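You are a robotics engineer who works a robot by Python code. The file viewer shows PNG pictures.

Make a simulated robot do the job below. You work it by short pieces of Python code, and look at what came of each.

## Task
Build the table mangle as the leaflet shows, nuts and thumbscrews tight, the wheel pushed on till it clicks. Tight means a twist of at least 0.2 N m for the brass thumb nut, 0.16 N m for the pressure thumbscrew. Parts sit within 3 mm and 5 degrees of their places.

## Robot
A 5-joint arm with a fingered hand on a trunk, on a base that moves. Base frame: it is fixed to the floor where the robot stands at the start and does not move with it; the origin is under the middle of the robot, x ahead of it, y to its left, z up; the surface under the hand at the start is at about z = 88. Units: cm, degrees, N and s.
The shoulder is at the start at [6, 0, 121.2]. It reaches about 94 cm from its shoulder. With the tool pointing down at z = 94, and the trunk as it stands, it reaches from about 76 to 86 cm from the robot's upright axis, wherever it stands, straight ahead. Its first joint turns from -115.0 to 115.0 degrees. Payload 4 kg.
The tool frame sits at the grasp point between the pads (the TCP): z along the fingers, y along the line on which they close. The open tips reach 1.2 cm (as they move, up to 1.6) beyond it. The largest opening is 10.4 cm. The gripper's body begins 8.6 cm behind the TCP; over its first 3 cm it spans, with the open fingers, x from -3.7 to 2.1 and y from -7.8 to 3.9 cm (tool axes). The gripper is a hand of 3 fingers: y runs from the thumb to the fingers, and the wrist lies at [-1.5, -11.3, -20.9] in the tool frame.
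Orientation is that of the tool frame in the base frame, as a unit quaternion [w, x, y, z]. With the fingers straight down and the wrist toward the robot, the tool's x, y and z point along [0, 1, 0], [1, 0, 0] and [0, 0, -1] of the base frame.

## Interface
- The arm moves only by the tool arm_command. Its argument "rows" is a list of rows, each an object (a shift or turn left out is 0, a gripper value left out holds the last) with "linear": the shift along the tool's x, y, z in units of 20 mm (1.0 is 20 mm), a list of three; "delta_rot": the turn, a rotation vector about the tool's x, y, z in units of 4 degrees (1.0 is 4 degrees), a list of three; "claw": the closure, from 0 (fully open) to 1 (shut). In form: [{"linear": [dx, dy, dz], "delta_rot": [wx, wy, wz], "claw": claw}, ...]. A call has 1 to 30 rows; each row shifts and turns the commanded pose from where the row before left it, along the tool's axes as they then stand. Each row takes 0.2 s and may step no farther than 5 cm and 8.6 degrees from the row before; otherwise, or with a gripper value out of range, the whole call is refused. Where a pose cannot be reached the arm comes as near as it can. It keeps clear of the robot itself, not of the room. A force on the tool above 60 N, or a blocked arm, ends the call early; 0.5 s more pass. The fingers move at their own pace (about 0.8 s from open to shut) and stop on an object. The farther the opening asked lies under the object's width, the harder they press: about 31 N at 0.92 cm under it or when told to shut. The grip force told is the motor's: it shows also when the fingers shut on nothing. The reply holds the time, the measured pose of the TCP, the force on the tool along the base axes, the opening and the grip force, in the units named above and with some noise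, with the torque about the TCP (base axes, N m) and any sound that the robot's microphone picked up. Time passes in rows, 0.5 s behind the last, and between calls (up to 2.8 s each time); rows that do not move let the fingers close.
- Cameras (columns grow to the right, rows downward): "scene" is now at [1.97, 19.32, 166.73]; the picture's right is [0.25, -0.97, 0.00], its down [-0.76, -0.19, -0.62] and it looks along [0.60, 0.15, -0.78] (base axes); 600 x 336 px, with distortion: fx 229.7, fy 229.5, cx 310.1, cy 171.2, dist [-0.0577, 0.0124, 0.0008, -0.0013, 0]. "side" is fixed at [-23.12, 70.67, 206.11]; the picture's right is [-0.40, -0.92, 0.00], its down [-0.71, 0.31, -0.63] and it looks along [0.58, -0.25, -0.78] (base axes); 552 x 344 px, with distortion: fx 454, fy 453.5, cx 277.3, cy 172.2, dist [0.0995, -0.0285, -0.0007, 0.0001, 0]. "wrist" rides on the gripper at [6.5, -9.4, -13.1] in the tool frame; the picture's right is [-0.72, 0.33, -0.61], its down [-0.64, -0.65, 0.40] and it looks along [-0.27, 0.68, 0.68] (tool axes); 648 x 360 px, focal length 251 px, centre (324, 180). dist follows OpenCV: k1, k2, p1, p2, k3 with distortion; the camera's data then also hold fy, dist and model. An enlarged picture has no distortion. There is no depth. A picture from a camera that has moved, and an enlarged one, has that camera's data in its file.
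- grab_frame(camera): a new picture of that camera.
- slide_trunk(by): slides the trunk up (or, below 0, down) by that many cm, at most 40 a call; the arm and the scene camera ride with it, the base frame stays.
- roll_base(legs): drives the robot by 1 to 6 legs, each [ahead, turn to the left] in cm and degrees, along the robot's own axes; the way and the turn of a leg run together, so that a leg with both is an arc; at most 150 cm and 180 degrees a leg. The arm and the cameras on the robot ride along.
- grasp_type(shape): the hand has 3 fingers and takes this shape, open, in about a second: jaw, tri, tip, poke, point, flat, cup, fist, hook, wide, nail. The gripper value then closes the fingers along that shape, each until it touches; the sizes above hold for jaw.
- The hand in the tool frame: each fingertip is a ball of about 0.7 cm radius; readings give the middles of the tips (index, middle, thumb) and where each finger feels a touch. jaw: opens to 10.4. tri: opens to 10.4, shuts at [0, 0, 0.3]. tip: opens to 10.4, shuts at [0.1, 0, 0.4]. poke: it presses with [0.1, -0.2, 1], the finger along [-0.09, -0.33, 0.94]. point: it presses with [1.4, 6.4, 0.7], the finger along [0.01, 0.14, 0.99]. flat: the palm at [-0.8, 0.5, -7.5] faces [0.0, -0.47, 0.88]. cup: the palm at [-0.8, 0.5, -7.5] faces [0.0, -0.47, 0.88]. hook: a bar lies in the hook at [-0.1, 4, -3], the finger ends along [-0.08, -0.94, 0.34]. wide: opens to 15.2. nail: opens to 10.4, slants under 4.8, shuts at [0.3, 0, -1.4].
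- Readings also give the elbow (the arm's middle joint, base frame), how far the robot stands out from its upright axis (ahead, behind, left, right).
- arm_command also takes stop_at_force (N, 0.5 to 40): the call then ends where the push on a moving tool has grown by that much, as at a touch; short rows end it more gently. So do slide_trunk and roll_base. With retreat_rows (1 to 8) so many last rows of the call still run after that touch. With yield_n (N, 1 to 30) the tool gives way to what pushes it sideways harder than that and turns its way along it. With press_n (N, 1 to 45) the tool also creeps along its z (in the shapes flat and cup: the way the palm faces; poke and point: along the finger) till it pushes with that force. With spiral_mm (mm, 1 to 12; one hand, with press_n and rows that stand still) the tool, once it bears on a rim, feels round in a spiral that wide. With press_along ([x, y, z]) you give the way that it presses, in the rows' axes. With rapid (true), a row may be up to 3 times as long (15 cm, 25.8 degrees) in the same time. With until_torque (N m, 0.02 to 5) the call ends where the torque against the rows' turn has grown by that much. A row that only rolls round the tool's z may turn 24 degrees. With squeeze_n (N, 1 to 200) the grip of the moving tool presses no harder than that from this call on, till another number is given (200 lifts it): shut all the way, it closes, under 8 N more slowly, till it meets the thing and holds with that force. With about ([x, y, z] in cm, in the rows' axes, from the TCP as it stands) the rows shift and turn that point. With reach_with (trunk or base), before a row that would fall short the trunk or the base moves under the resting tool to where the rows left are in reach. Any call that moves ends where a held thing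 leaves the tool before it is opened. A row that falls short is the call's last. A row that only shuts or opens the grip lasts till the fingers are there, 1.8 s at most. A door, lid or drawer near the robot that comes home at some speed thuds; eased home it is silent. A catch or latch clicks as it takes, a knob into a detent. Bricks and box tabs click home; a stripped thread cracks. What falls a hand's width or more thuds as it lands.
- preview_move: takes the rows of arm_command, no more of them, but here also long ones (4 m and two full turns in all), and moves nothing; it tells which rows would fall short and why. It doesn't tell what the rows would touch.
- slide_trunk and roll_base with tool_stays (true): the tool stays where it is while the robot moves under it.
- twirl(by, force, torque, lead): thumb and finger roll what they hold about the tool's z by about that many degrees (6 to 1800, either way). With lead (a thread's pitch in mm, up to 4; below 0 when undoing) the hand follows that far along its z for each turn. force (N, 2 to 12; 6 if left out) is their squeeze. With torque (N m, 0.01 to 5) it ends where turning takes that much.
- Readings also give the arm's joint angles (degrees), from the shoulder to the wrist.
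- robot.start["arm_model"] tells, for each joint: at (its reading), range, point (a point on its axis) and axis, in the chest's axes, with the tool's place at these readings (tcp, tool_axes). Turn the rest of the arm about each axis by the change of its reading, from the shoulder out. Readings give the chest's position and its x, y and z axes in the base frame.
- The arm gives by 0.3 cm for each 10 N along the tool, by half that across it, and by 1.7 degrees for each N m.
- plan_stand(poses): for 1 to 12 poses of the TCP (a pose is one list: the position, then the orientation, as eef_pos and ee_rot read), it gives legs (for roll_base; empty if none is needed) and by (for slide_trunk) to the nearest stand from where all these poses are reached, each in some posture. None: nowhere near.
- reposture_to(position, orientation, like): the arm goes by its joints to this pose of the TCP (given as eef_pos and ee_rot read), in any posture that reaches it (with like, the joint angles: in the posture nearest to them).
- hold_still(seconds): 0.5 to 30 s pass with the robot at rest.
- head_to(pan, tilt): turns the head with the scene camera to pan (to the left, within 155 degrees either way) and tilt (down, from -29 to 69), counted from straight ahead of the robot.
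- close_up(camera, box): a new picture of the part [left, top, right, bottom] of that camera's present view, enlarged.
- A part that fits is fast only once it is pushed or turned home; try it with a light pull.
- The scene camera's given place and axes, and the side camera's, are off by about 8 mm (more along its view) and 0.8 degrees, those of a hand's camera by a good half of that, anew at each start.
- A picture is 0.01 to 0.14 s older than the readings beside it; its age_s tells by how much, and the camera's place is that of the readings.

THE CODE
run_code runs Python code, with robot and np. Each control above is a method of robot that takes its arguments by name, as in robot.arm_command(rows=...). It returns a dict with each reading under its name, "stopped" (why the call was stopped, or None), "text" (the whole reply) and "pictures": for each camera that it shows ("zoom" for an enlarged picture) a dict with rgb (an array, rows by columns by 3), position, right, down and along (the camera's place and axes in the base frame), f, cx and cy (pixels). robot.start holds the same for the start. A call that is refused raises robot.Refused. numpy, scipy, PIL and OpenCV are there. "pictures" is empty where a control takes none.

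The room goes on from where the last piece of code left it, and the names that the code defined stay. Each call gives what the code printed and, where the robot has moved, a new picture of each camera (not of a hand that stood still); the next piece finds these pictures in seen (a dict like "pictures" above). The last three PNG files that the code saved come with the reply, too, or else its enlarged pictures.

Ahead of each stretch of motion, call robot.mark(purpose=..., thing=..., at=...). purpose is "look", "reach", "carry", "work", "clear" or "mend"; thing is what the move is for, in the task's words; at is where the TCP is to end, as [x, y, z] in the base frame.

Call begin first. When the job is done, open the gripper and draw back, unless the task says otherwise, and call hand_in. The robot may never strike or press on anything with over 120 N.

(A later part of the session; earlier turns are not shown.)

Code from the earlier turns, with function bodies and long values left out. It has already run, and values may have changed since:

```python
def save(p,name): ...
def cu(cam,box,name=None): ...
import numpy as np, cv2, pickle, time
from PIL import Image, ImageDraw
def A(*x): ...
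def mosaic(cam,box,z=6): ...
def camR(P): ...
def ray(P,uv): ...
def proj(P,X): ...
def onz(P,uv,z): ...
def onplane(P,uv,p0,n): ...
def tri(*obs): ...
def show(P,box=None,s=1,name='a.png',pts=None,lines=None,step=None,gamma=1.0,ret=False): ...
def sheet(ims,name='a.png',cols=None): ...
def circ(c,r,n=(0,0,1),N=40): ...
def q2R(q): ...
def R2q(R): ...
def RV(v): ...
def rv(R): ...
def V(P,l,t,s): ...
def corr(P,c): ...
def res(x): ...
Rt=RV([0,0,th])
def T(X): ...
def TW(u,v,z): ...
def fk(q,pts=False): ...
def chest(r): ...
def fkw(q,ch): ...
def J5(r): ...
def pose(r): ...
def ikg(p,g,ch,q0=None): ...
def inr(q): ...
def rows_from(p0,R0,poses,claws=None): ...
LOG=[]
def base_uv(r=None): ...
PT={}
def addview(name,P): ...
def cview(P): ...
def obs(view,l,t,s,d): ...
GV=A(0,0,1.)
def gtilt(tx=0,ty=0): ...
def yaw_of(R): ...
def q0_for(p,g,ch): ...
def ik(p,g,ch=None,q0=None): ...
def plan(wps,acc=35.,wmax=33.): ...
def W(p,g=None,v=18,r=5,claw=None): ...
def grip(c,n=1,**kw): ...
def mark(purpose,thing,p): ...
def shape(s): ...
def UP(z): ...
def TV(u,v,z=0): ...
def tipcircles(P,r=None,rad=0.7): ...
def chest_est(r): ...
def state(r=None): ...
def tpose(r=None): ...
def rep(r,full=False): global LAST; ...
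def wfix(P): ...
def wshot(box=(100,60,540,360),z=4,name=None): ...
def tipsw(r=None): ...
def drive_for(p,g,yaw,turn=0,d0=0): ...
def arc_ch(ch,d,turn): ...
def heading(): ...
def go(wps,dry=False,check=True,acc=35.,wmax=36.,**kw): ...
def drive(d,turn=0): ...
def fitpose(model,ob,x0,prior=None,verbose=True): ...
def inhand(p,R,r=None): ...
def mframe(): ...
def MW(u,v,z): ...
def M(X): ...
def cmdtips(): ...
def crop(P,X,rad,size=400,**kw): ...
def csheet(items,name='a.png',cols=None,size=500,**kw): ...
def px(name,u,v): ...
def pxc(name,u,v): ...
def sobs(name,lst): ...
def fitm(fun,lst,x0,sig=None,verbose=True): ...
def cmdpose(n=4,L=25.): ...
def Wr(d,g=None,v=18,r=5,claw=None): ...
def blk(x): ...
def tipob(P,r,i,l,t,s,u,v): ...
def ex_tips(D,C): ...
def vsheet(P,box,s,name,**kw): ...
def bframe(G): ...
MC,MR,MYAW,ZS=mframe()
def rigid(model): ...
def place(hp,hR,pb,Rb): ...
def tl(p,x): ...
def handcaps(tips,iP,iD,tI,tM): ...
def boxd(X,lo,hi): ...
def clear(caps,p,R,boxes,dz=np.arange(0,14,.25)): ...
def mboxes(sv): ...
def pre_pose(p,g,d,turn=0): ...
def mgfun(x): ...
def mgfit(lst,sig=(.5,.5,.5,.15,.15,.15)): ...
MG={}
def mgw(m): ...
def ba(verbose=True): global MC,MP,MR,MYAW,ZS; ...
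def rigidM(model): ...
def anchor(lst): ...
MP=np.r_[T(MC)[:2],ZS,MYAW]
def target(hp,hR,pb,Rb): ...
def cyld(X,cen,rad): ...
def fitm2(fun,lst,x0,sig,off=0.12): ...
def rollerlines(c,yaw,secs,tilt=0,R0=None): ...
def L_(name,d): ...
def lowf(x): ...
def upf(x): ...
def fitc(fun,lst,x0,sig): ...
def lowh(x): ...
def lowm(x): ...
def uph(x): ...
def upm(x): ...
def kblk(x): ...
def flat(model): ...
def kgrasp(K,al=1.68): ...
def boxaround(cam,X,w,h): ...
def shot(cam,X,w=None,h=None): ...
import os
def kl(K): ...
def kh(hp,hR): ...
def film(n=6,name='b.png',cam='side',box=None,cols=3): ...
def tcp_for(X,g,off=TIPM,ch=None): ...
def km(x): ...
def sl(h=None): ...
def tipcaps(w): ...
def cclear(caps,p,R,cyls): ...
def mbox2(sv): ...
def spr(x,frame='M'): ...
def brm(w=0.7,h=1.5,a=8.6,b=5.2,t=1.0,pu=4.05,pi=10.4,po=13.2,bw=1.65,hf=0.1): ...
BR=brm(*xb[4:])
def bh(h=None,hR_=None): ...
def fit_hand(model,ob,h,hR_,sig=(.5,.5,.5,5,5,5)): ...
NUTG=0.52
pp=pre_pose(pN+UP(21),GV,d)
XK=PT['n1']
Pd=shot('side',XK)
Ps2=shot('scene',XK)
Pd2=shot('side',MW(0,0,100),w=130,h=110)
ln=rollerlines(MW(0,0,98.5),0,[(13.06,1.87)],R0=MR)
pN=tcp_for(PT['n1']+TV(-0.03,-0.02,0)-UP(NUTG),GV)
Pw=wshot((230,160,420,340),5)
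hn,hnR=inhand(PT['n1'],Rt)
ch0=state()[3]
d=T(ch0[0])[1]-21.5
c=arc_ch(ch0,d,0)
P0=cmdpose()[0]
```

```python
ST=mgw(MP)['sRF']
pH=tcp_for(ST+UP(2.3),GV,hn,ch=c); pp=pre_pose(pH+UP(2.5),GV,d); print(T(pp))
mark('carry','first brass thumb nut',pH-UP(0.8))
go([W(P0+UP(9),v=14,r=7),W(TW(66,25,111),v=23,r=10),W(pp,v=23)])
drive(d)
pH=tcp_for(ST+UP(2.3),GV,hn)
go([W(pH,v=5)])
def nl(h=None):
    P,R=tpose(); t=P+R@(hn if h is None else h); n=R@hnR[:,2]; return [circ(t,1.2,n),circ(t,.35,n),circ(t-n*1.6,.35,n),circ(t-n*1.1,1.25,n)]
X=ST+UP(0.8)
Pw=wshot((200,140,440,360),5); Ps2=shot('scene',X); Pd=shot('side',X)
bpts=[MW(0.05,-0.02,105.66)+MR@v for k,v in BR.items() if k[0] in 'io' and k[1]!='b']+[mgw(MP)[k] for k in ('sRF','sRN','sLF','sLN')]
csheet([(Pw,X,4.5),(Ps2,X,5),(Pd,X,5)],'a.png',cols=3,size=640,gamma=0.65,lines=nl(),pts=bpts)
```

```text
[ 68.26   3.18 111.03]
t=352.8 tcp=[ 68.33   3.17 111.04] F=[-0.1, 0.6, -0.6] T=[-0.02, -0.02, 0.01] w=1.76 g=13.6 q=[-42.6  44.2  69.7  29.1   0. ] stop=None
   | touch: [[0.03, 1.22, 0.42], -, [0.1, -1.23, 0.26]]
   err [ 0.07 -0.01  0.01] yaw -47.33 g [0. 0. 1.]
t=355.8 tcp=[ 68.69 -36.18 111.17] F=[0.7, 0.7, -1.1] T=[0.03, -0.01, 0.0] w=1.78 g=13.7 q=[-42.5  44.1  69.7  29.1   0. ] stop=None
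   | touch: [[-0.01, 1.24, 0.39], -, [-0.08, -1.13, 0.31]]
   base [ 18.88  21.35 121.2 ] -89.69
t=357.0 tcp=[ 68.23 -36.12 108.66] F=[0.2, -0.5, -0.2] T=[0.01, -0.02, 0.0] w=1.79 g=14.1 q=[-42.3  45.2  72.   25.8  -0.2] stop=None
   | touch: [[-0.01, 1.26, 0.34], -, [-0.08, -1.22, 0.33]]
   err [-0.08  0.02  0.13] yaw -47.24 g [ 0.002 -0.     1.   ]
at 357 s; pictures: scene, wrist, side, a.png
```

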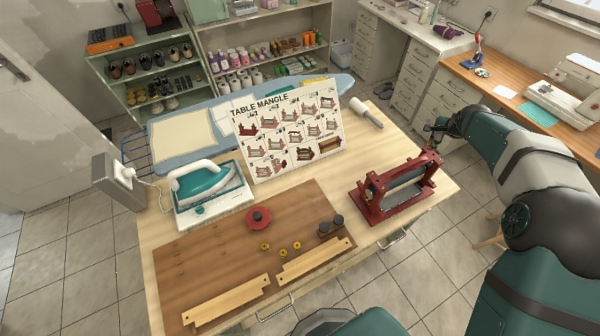

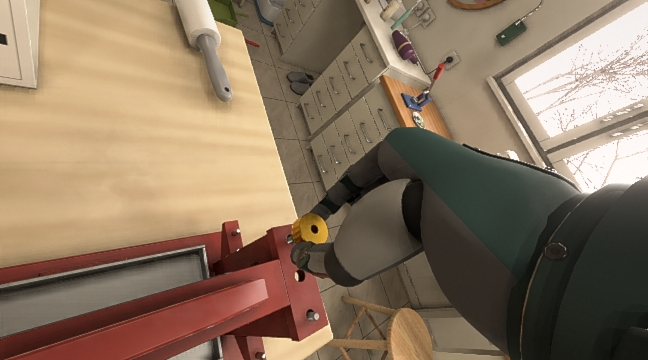

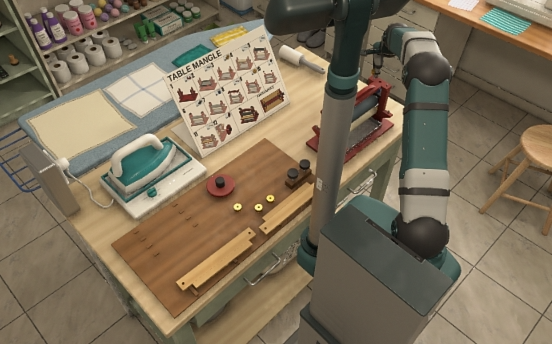

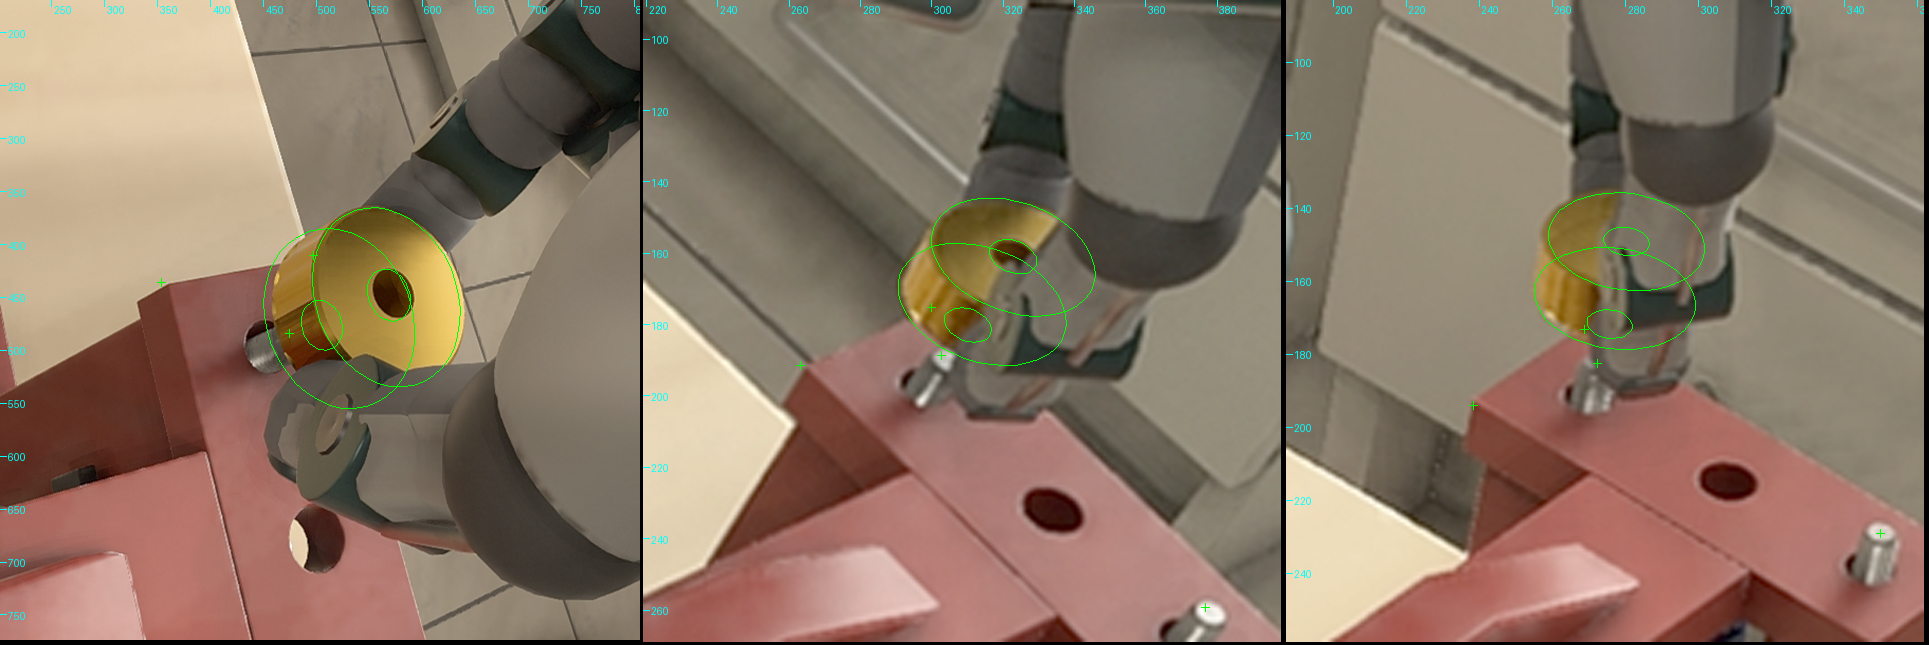

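```python
X=MW(0.8,-11.8,106.8)
csheet([(Pw,X,4.6),(Ps2,X,4.2),(Pd,X,4.2)],'a.png',cols=3,size=660,gamma=0.65,pts=[mgw(MP)[k] for k in ('sRF','sRN')])
vsheet(Pw,[150,250,750,1100],1.4,'b.png',gamma=0.6,pts=[mgw(MP)[k] for k in ('sRF','sRN','dRF','dRN','tRFl','tRFr')])
```

```text
at 357 s; pictures: a.png, b.png
```

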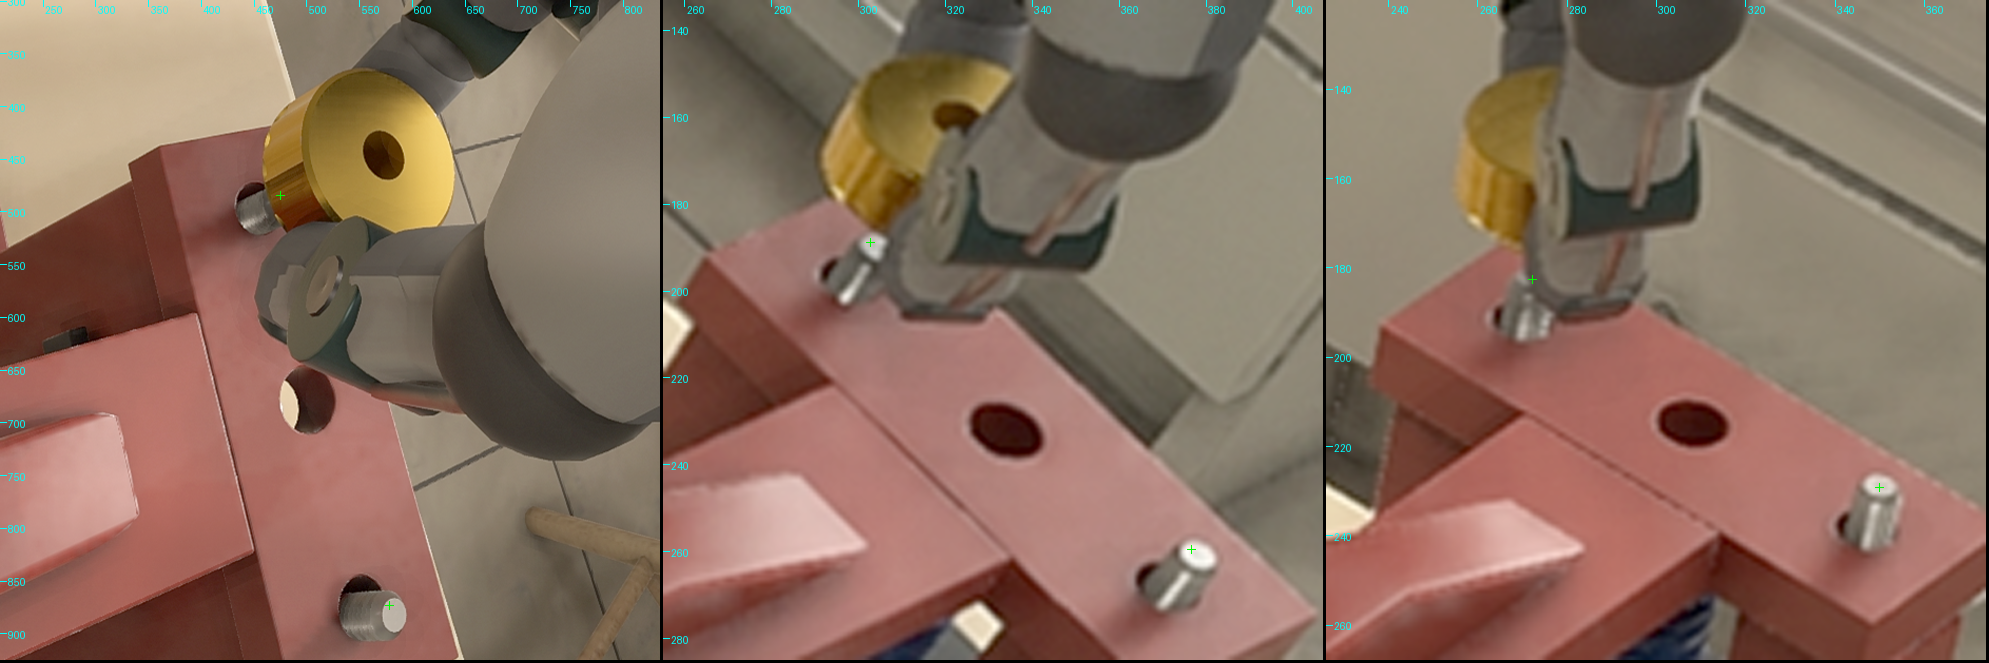

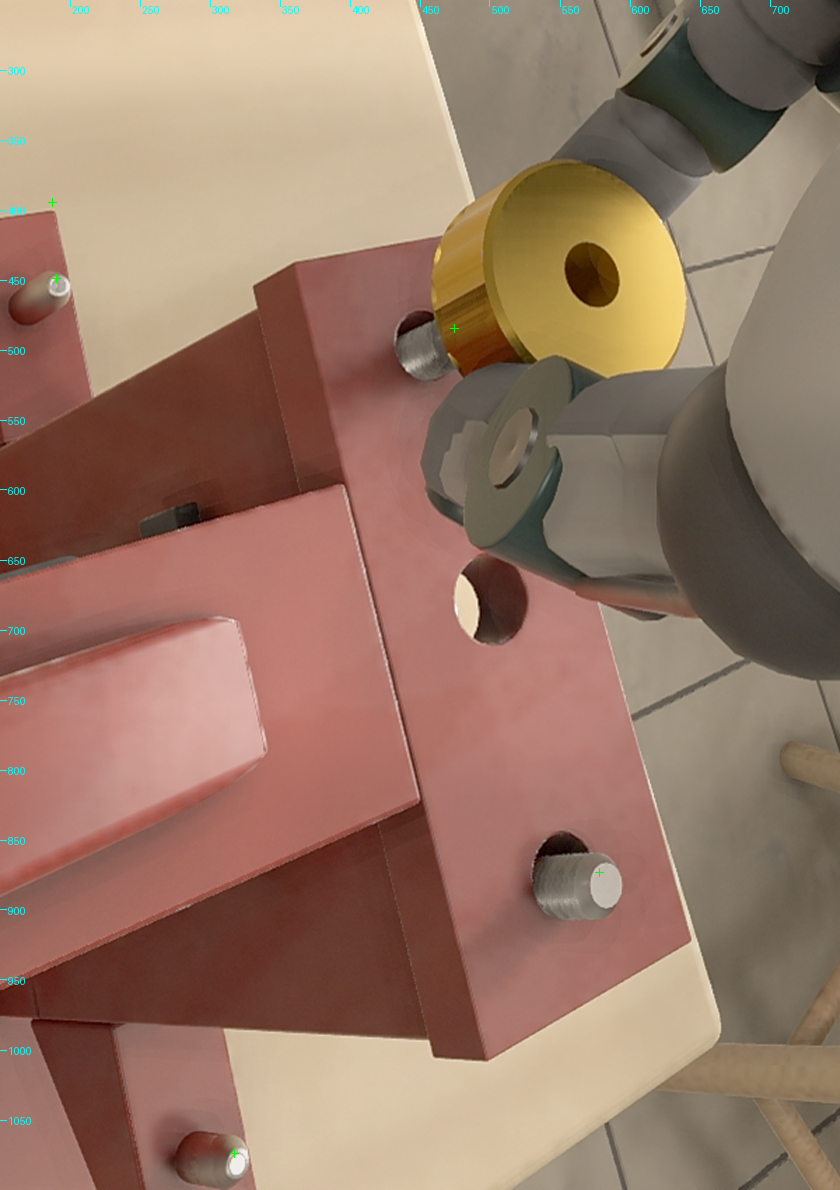

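```python
anchor([('b.png','sRN',606,885),('b.png','dRF',59,288),('b.png','dRN',238,1164),('b.png','tRFr',54,211),('a.png','sRF',873,244),('a.png','sRN',1197,554),('a.png','sRN',1880,487)])
def nutm(x,h=0.95,r=1.25):
    c=MW(*x[:3]); n=MR@RV([x[3],x[4],0])@A(0,0,1)
    if len(x)>5: h,r=x[5:7]
    return {'c':(c,0,n),'hole':(c,.33,n),'top':(c-n*0.04,r-0.04,n),'bot':(c-n*h,r,n),'cy':(c,r,n)}
P,R=tpose(); t0=M(P+R@hn); print(t0)
ob=L_('b.png',{'c':(592,274),'top':[(492,260),(565,160),(686,300),(650,200),(520,350),(660,368)],'bot':[(432,270),(445,340),(450,220)]})+L_('a.png',{'c':(958,118),'top':[(930,55),(858,105),(880,70),(1463,125),(1510,78),(1480,160)],'bot':[(822,160),(850,212),(1456,185),(1480,228)]})
xn=fitc(nutm,ob,np.r_[t0,0,0,0.95,1.25],[.3,.3,.15,3,3,.3,.1])
print('at stud top',M(MW(*xn[:3])-nutm(xn)['c'][2]*1.6))
```

```text
anchor wrist shift(M) [ 0.11  0.02 -0.01] [0.03 0.   0.02] res [-0.3  0.1 -0.  -0.3  0.   0.   0.3 -0.2]
anchor scene shift(M) [0.02 0.   0.  ] [ 0.01 -0.02 -0.01] res [ 0.3  0.2 -0.4 -0.3]
anchor side shift(M) [ 0.  0. -0.] [ 0. -0. -0.] res [-0.1 -0. ]
[  2.72 -11.78 108.89]
fit [  2.89 -11.99 108.72  -1.45  -0.43   1.05   1.25] res [0.3 1.2 0.  0.6 0.5 0.4 0.4 0.6 0.6 0.5 0.2 1.4 0.2 1.5 1.6 0.2 1.2 0.2 0.3 0.2 0.3]
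at stud top [  2.9  -12.03 107.12]
at 357 s; pictures: none, as the robot has not moved
```

```python
xn=fitc(nutm,ob,np.r_[t0,0,0,1.05,1.25],[.3,.3,.01,2,2,.2,.03])
bb=M(MW(*xn[:3])-nutm(xn)['c'][2]*1.6); print('at stud top',bb)
```

```text
fit [  2.86 -11.86 108.89  -1.46   0.13   1.06   1.24] res [0.3 1.2 0.3 0.4 0.8 0.4 0.6 0.4 1.1 0.6 0.6 1.9 0.2 1.9 1.2 1.1 1.6 0.1 0.8 0.5 0.2]
at stud top [  2.86 -11.9  107.29]
at 357 s; pictures: none, as the robot has not moved
```

```python
Pc=cmdpose()[0]
go([W(Pc+MR@A(-0.05,0.05,-0.5),v=2,r=0.2),W(Pc+MR@A(-0.05,0.05,-1.7),v=1.0)],stop_at_force=4)
P,R=tpose(); print(M(P+R@hn))
X=MW(1.8,-11.8,106.8)
Pw=wshot((200,140,440,360),5); Ps2=shot('scene',X); Pd=shot('side',X)
csheet([(Pw,X,3.6),(Ps2,X,3.6),(Pd,X,3.6)],'a.png',cols=3,size=660,gamma=0.65,lines=nl())
```

```text
t=359.4 tcp=[ 68.21 -36.08 107.33] F=[0.0, 0.0, 2.3] T=[0.0, -0.02, 0.0] w=1.83 g=14.1 q=[-42.3  46.1  72.7  24.1  -0.2] stop=stopped in row 9: the force on the tool changed by as much as was asked; the commanded pose now lies on the row's line, as far along as the tool got
   | touch: [[0.03, 1.09, 0.31], -, [-0.05, -1.34, 0.28]]
   | stopped in row 9: the force on the tool changed by as much as was asked; the commanded pose now lies on the row's line, as far along as the tool got
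   err [-0.04 -0.01  0.51] yaw -47.24 g [ 0.002 -0.002  1.   ]
[  2.71 -11.74 107.57]
at 363 s; pictures: scene, wrist, side, a.png
```

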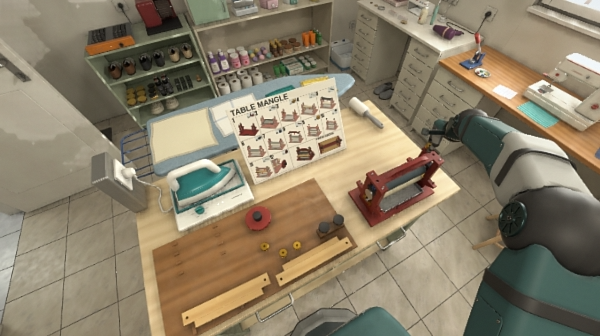

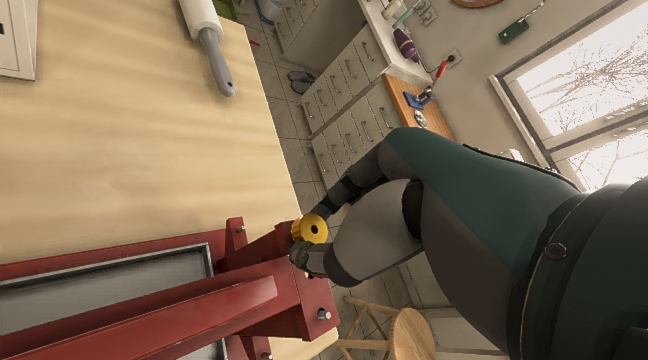

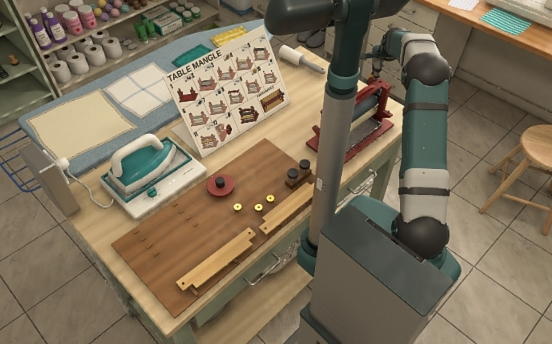

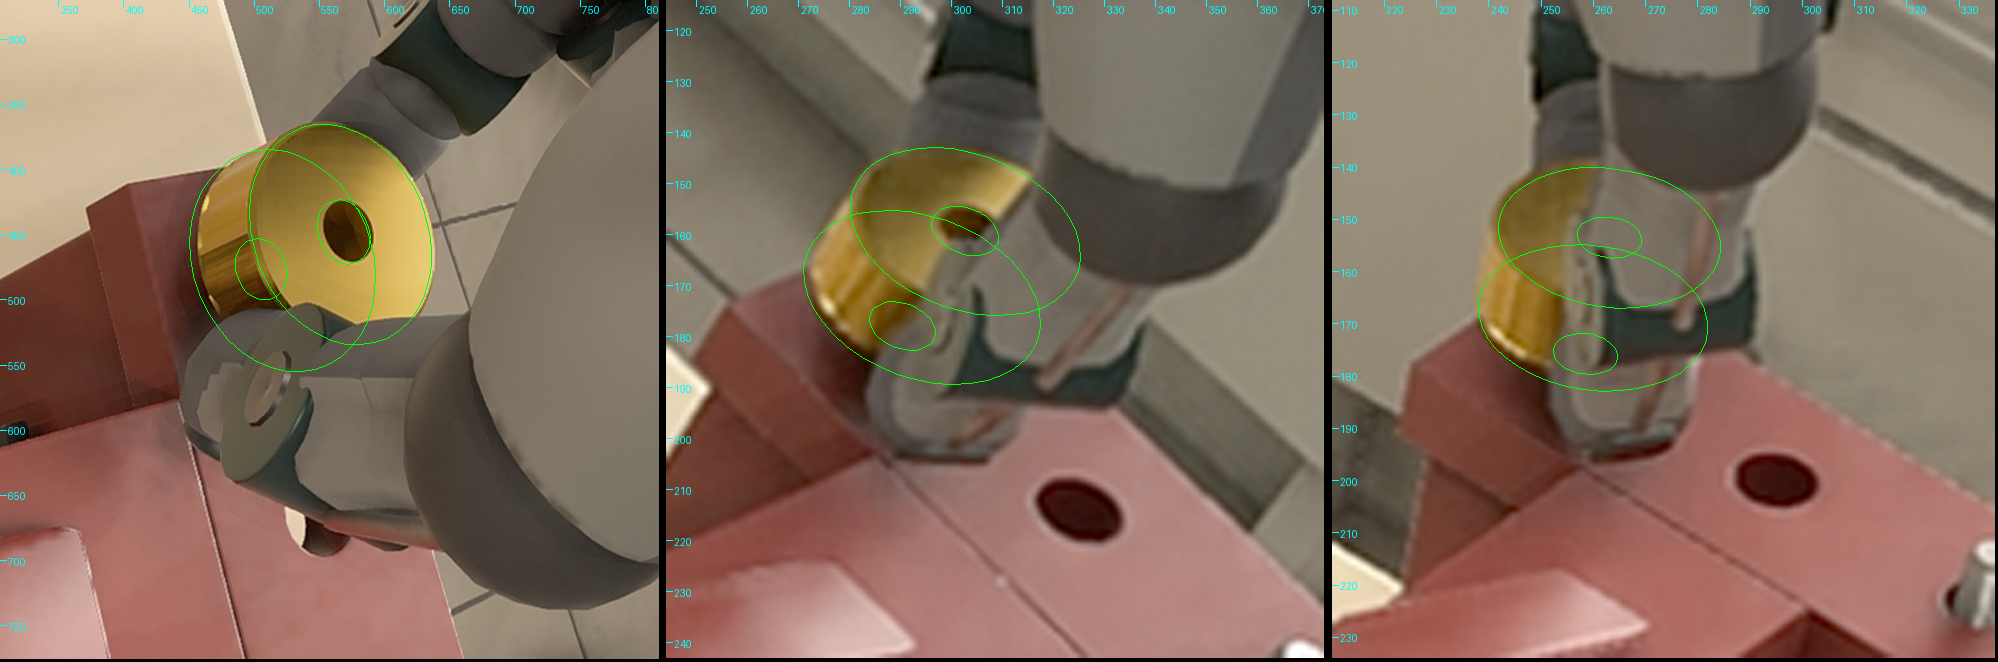

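```python
mark('work','first brass thumb nut',tpose()[0]-UP(0.3))
r=rep(robot.twirl(by=1080,force=8,torque=0.25,lead=1.0),full=True)
P,R=tpose(); print(M(P))
Pw=wshot((200,140,440,360),5); Ps2=shot('scene',X); Pd=shot('side',X)
def nseat(k,z=107.26): t=MW(*MG[k][:2],z); return [circ(t,1.2),circ(t,.33),circ(t-UP(1.05),1.25)]
csheet([(Pw,X,3.6),(Ps2,X,3.6),(Pd,X,3.6)],'a.png',cols=3,size=660,gamma=0.65,lines=nseat('sRF'))
```

```text
t=414.4 tcp=[ 68.1  -36.19 106.85] F=[-1.23, -2.1, 4.14] T=[0.05, 0.01, 0.01] w=1.63 g=8.8 q=[-42.2  46.5  72.8  23.7  -0.3] stop=the wrist has no room to roll
   | t: 414.4
   | eef_pos: [76.4, -10.65, 106.92]
   | ee_rot: [0.002, 0.854, 0.521, -0.001]
   | wrist_force: [-1.5, -2.9, 1.4]
   | mean force: [-1.23, -2.1, 4.14]
   | ft_torque: [0.05, 0.01, 0.01]
   | gripper_width: 1.63
   | grasp_force: 8.8
   | shape: tip
   | fingertips: [[0.11, 1.14, 0.31], [-0.88, -0.28, -5.79], [-0.05, -1.4, 0.11]]
   | touch: [[0.03, 1.0, 0.4], -, [0.06, -1.12, 0.29]]
   | joint angles: [-42.2, 46.5, 0.0, 72.8, 0.0, 23.7, -0.3]
   | elbow: [36.53, 8.19, 141.94]
   | trunk travel left (down, up): [-72.5, 26.5]
   | robot x, y, heading: [10.64, 26.28, -69.9]
   | stands out: [62.4, 28.6, 53.2, 32.6]
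   | chest position: [10.28, 26.46, 121.07]
   | chest axes: [[0.3489, -0.9372, 0.0], [0.9372, 0.3489, 0.0003], [-0.0003, -0.0001, 1.0]]
   | head pan, tilt: [62.0, 55.0]
   | fingers rolled: 880.0
   | strokes: 23
   | stopped: the wrist has no room to roll
[  2.56 -12.   106.85]
at 418 s; pictures: scene, wrist, side, a.png
```

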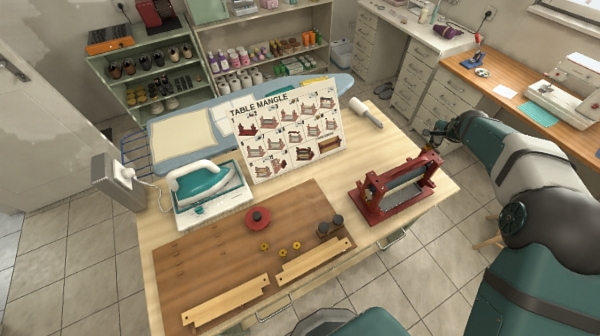

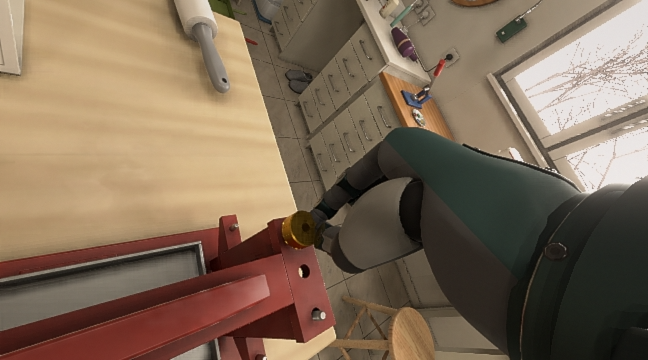

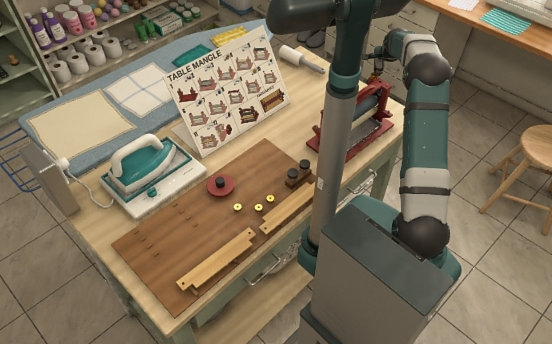

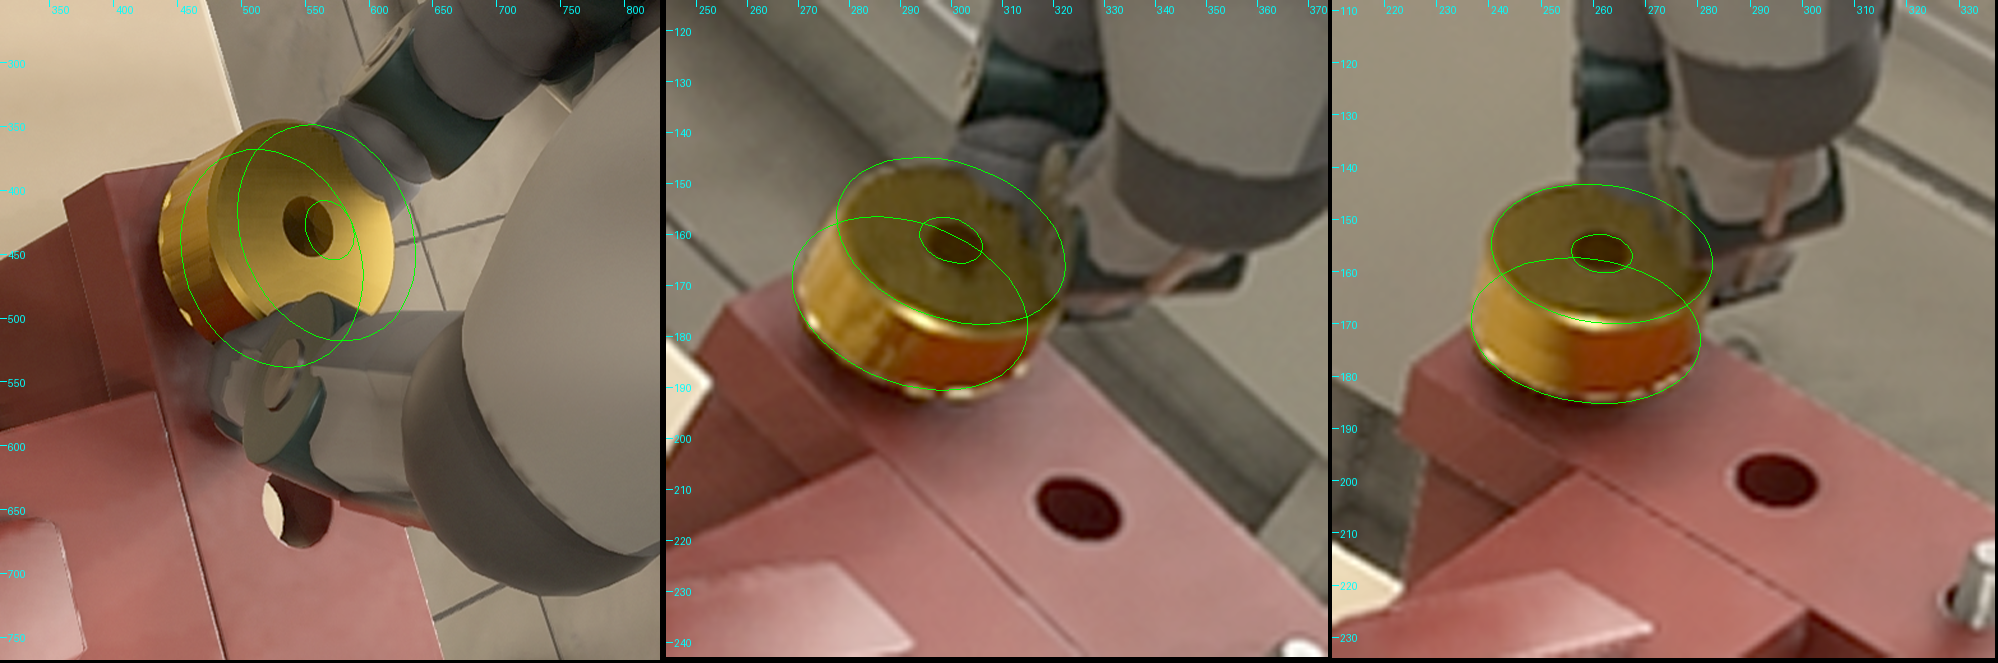

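```python
r=rep(robot.hold_still(seconds=0.5),full=True)
Pw=wshot((200,140,440,360),5); Ps2=shot('scene',X); Pd=shot('side',X)
csheet([(Pw,X,3.6),(Ps2,X,3.6),(Pd,X,3.6)],'a.png',cols=3,size=660,gamma=0.65,pts=list(tipsw()))
print([M(t) for t in tipsw()],M(tpose()[0]),M(cmdpose()[0]))
```

```text
t=421.8 tcp=[ 67.97 -36.63 106.93] F=[1.97, -13.74, 1.26] T=[-0.01, 0.04, -0.01] w=0.81 g=14.1 q=[-41.9  46.6  72.4  23.7  -0.4] stop=None
   | t: 421.8
   | eef_pos: [76.55, -11.24, 106.99]
   | ee_rot: [0.003, 0.855, 0.519, 0.0]
   | wrist_force: [3.2, -15.4, 1.2]
   | mean force: [1.97, -13.74, 1.26]
   | ft_torque: [-0.01, 0.04, -0.01]
   | gripper_width: 0.81
   | grasp_force: 14.1
   | shape: tip
   | fingertips: [[0.23, 0.69, 0.31], [-0.92, -0.3, -5.82], [-0.69, 0.28, -0.26]]
   | touch: [[0.28, 0.59, 0.36], -, [-0.28, -0.26, -0.24]]
   | joint angles: [-41.9, 46.6, 0.0, 72.4, 0.0, 23.7, -0.4]
   | elbow: [36.62, 8.25, 141.66]
   | trunk travel left (down, up): [-72.5, 26.5]
   | robot x, y, heading: [10.64, 26.27, -69.9]
   | stands out: [62.9, 28.6, 53.0, 32.6]
   | chest position: [10.36, 26.33, 121.14]
   | chest axes: [[0.3487, -0.9372, -0.0016], [0.9372, 0.3487, 0.0002], [0.0004, -0.0016, 1.0]]
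   | head pan, tilt: [62.0, 55.0]
[array([  3.08, -12.79, 106.63]), array([  1.56, -12.83, 112.76]), array([  2.13, -13.12, 107.2 ])] [  2.44 -12.44 106.93] [  2.62 -12.06 106.89]
at 427 s; pictures: scene, wrist, side, a.png
```

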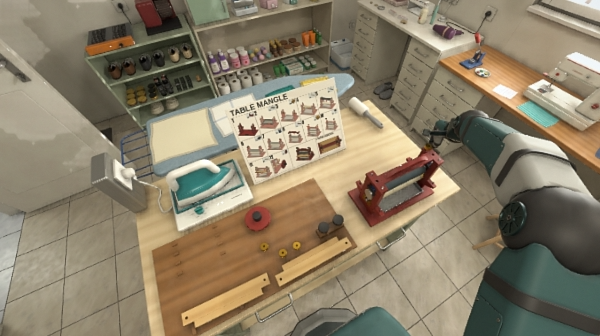

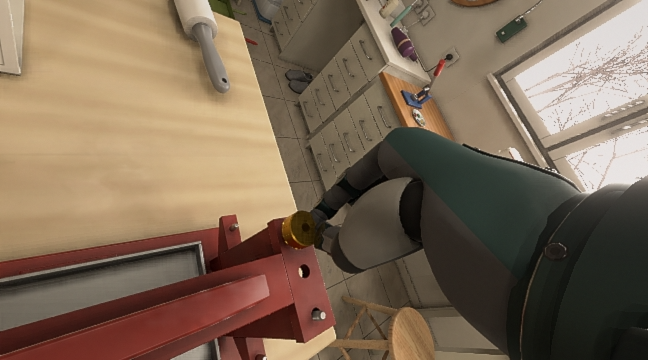

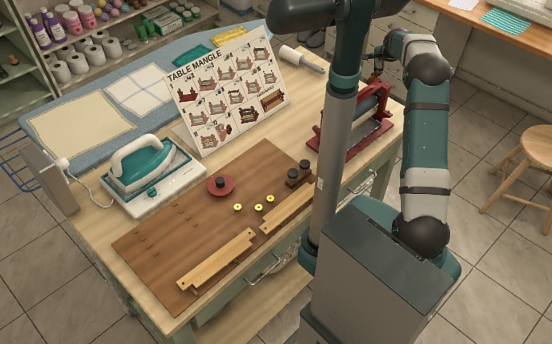

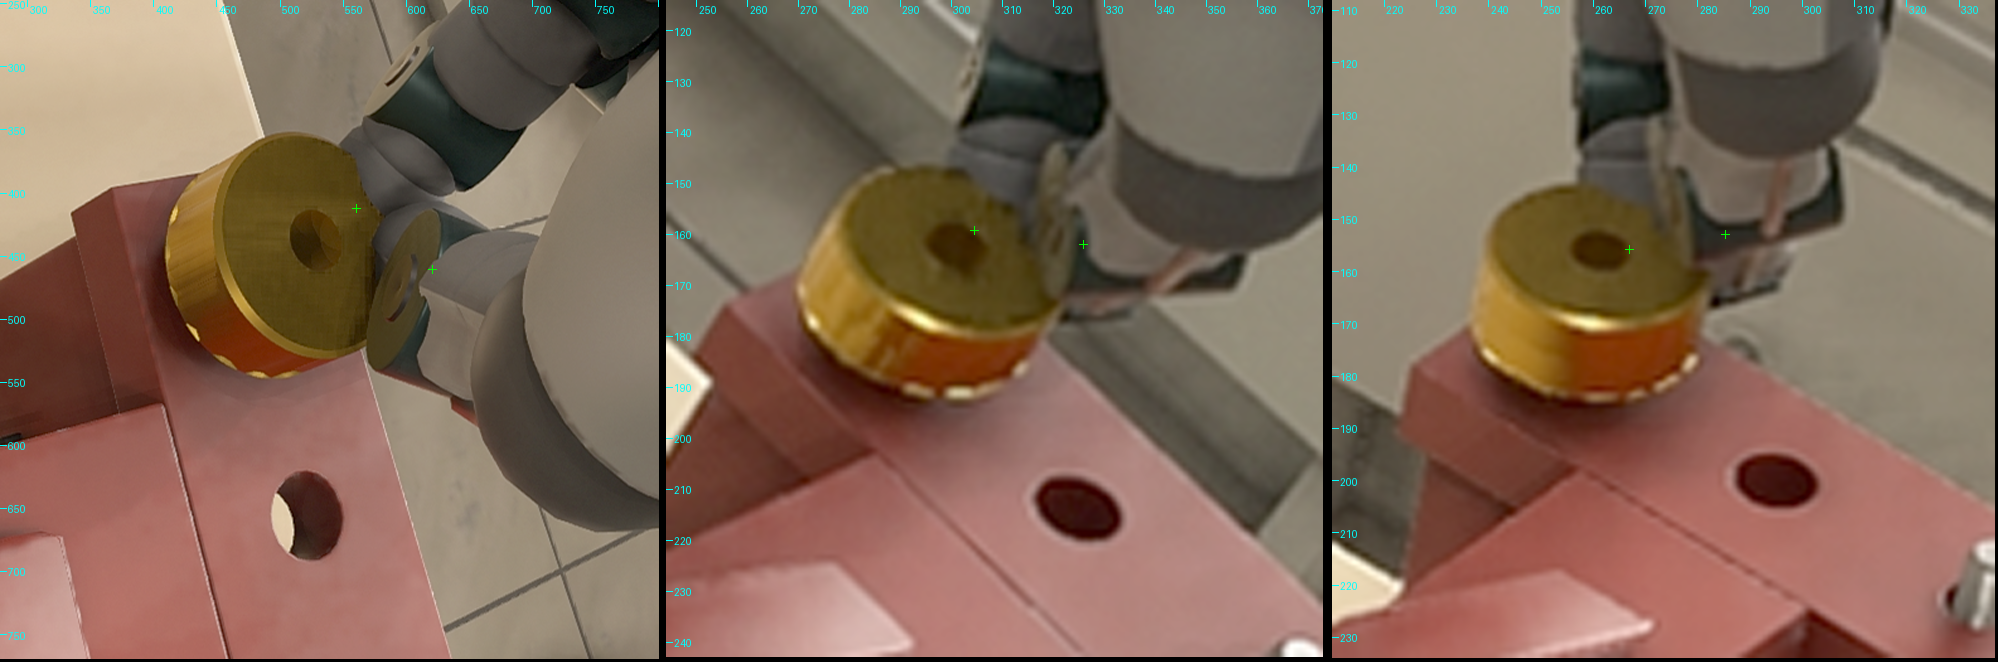

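```python
NOFF=A(0.09,-0.07,0.33)
KOFF={'sRF':A(-0.11,-0.02,0)}   # where the stud lies in the arm's own reckoning, minus its true place (M frame)
def nutpt(k,z=106.78): return MW(MG[k][0]+KOFF[k][0],MG[k][1]+KOFF[k][1],z)
mark('mend','first brass thumb nut',nutpt('sRF')+UP(0.33))
grip(0.6,1)
g1=gtilt(0,16); p1=tcp_for(nutpt('sRF'),g1,NOFF)
go([W(p1,g1,v=4)],wmax=25.)
print([M(t) for t in tipsw()])
XN=MW(2.8,-11.8,107.24)
Pw=wshot((200,140,440,360),5)
csheet([(Pw,XN,3.2)],'a.png',size=800,gamma=0.65,lines=[circ(nutpt('sRF',107.24),1.2),circ(nutpt('sRF',107.24),.33)],pts=list(tipsw()))
```

```text
t=429.5 tcp=[ 67.97 -36.64 107.01] F=[2.1, -5.75, 0.82] T=[0.0, 0.04, 0.01] w=4.33 g=0.1 q=[-41.9  46.6  72.4  23.7  -0.4] stop=None
t=432.1 tcp=[ 68.29 -36.07 107.16] F=[-0.5, -0.7, -0.7] T=[-0.01, -0.02, 0.01] w=4.26 g=0.1 q=[-43.7  45.2  75.3  19.6 -25.5] stop=None
   err [-0.01 -0.04  0.04] yaw -25.89 g [ 0.276 -0.001  0.961]
[array([  5.21, -13.19, 106.9 ]), array([  2.7 , -11.34, 111.93]), array([  0.08, -10.75, 106.92])]
at 433 s; pictures: scene, wrist, side, a.png
```

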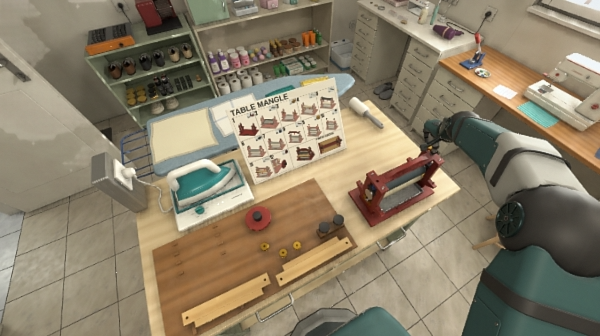

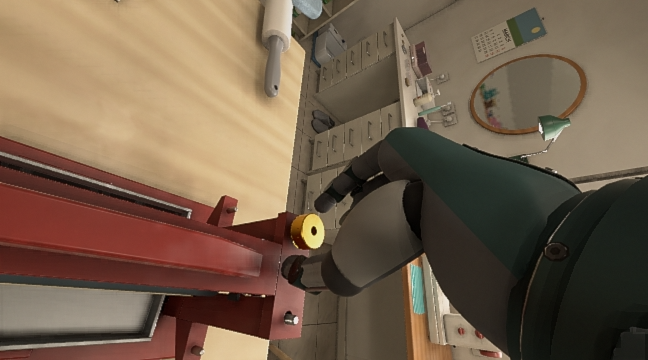

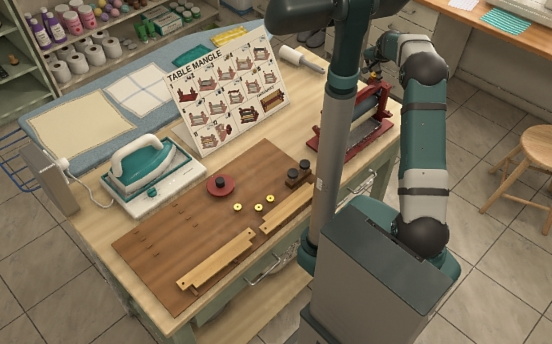

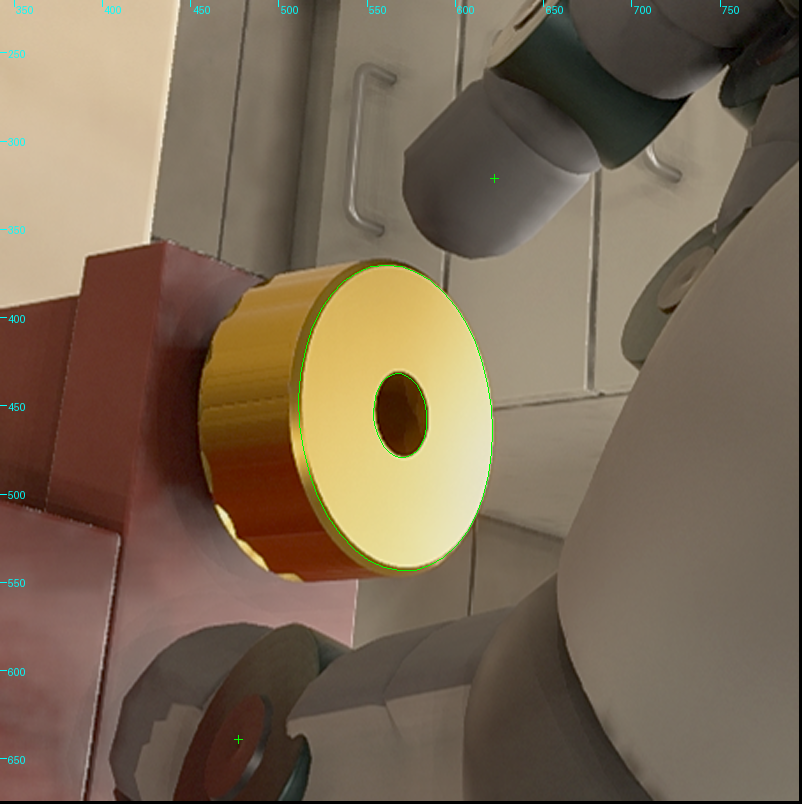

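```python
def turn_rows(Xc,t0,t1,off,step=3.0):
    P0,R0=cmdpose(); ch=state()[3]; q=state()[2]; poses=[]
    n=max(1,int(round(abs(t1-t0)/step)))
    for t in np.linspace(t0,t1,n+1)[1:]:
        g=gtilt(0,t); p=A(Xc)
        for i in range(3): q,e=ikg(p,g,ch,q); p=A(Xc)-fkw(q,ch)[1]@off
        poses.append(fkw(ikg(p,g,ch,q)[0],ch))
    return rows_from(P0,R0,poses)
def tilt_now(): g=cmdpose()[1].T@A(0,0,-1); return np.degrees(np.arcsin(g[0]))
mark('work','first brass thumb nut',nutpt('sRF')+UP(0.33))
rows=turn_rows(nutpt('sRF'),16,-16,NOFF); print(len(rows),robot.preview_move(rows=rows)['text'][:60])
grip(1.0,1,squeeze_n=22); print(LAST['fingertips'])
r=rep(robot.arm_command(rows=rows,until_torque=0.2)); print(r['fingertips'],tilt_now(),yaw_of(tpose()[1]))
pic=robot.close_up(camera='wrist',box=[260.,180.,380.,290.])['pictures']['zoom']; Image.fromarray(pic['rgb']).save('b.png')
grip(0.64,1)
Pw=wshot((200,140,440,360),5)
csheet([(Pw,XN,3.2)],'a.png',size=800,gamma=0.65,lines=[circ(nutpt('sRF',107.24),1.2),circ(nutpt('sRF',107.24),.33)],pts=list(tipsw()))
```

```text
11 every row is in reach
fingertips at the last pose, as now be
t=436.2 tcp=[ 68.28 -36.07 107.15] F=[0.08, -0.84, 0.02] T=[0.0, -0.01, -0.02] w=1.85 g=22.0 q=[-43.7  45.2  75.3  19.6 -25.4] stop=None
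   | touch: [[0.04, 1.15, 0.29], -, [0.07, -1.33, 0.21]]
[[-0.01, 1.4, 0.39], [-0.78, -0.24, -5.16], [-0.02, -1.75, 0.28]]
t=439.4 tcp=[ 67.9  -36.16 107.09] F=[-8.7, -8.3, -0.1] T=[-0.07, 0.01, 0.14] w=1.81 g=22.5 q=[-41.   44.   79.   17.4  25. ] stop=None
   | touch: [[0.08, 1.03, 0.31], -, [-0.05, -1.2, 0.23]]
[[0.04, 1.24, 0.29], [-0.76, -0.24, -5.93], [-0.13, -1.76, 0.15]] -15.981935616306803 -68.43478316169603
t=442.2 tcp=[ 67.89 -36.16 107.14] F=[-2.34, -1.82, -0.2] T=[-0.02, 0.03, -0.02] w=3.8 g=0.1 q=[-41.   43.9  79.1  17.3  25. ] stop=None
at 443 s; pictures: scene, wrist, side, b.png, a.png
```

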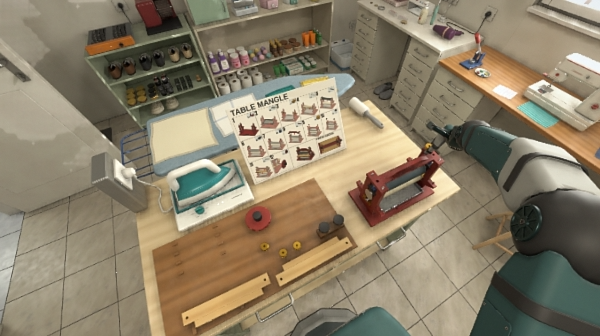

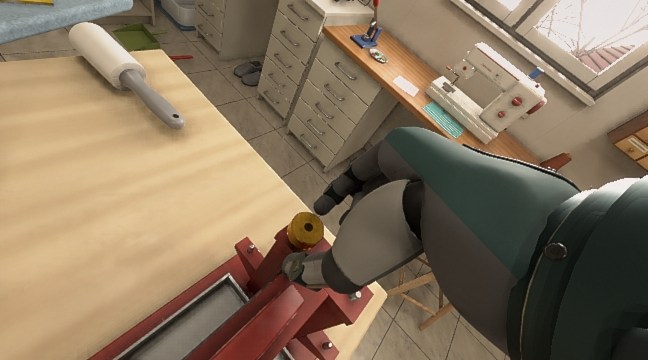

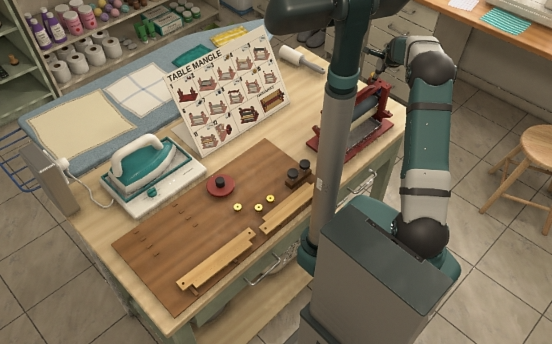

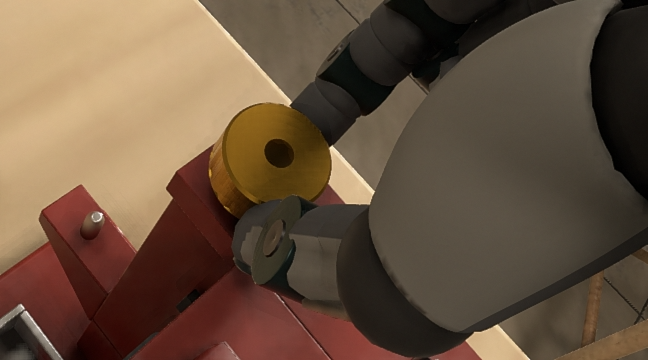

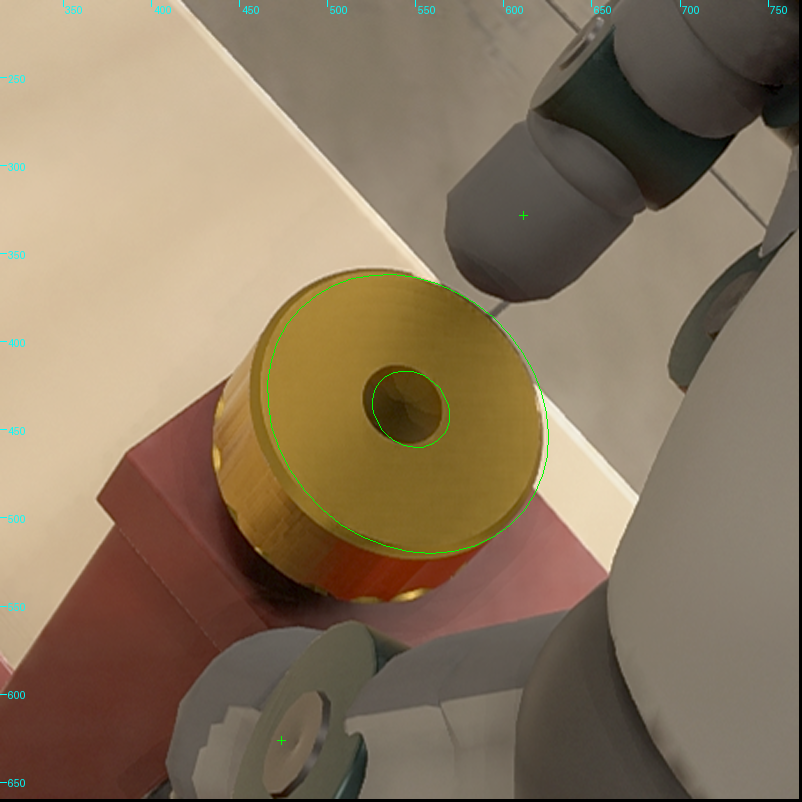

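```python
import copy
rb=[x for x in LOG if abs(x['t']-432.1)<0.06][0]
Pb=copy.copy(Pw); Pb['r']=rb; Pb.pop('name',None); wfix(Pb)
csheet([(Pb,XN,3.2)],'tmp0.png',size=800)
def angs(sheetname,uvs,cen,z,r=1.25):
    out=[]
    for u,v in uvs:
        P,uv=pxc(sheetname,u,v); X=M(onz(P,uv,z))-M(cen); out.append((round(float(np.degrees(np.arctan2(X[1],X[0]))),1),round(float(np.hypot(*X[:2])),2)))
    return out
def cen_from(sheetname,u,v,z): P,uv=pxc(sheetname,u,v); return onz(P,uv,z)
cb=cen_from('tmp0.png',401,414,107.24); ca=cen_from('a.png',402,404,107.24)
print(angs('tmp0.png',[(262,281),(233,315),(213,356),(203,400),(204,470),(222,520),(250,555),(285,577)],cb,106.2))
print(angs('a.png',[(220,410),(216,457),(232,510),(260,552),(310,585),(365,600),(410,594)],ca,106.2))
def unwrap(P,cen,z0,z1,r=1.25,N=1440,H=120):
    c=cview(P); th_=np.radians(np.linspace(-180,180,N,endpoint=False)); zs=np.linspace(z1,z0,H)
    X=cen[None,None,:]*A(1,1,0)+(np.stack([np.cos(th_),np.sin(th_),0*th_],-1)*r@MR.T)[None]+zs[:,None,None]*A(0,0,1)
    uv=proj(c,X)-0.5; im=cv2.remap(np.asarray(c['rgb']),uv[...,0].astype(np.float32),uv[...,1].astype(np.float32),cv2.INTER_CUBIC)
    return im
im=unwrap(Pw,ca,106.0,107.3); I=Image.fromarray((255*(im/255.)**0.6).astype(np.uint8)); Dd=ImageDraw.Draw(I)
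for a in range(-180,180,15): Dd.line([((a+180)*4,0),((a+180)*4,8)],fill=(0,255,255)); Dd.text(((a+180)*4+2,6),str(a),fill=(0,255,255))
I.save('b.png'); os.remove('tmp0.png')
```

```text
[(34.2, 1.25), (55.6, 1.19), (76.3, 1.18), (93.8, 1.19), (119.5, 1.24), (139.2, 1.24), (158.0, 1.23), (178.6, 1.23)]
[(34.7, 1.23), (54.2, 1.23), (75.9, 1.23), (94.6, 1.23), (117.4, 1.22), (139.3, 1.23), (158.3, 1.22)]
at 443 s; pictures: b.png
```

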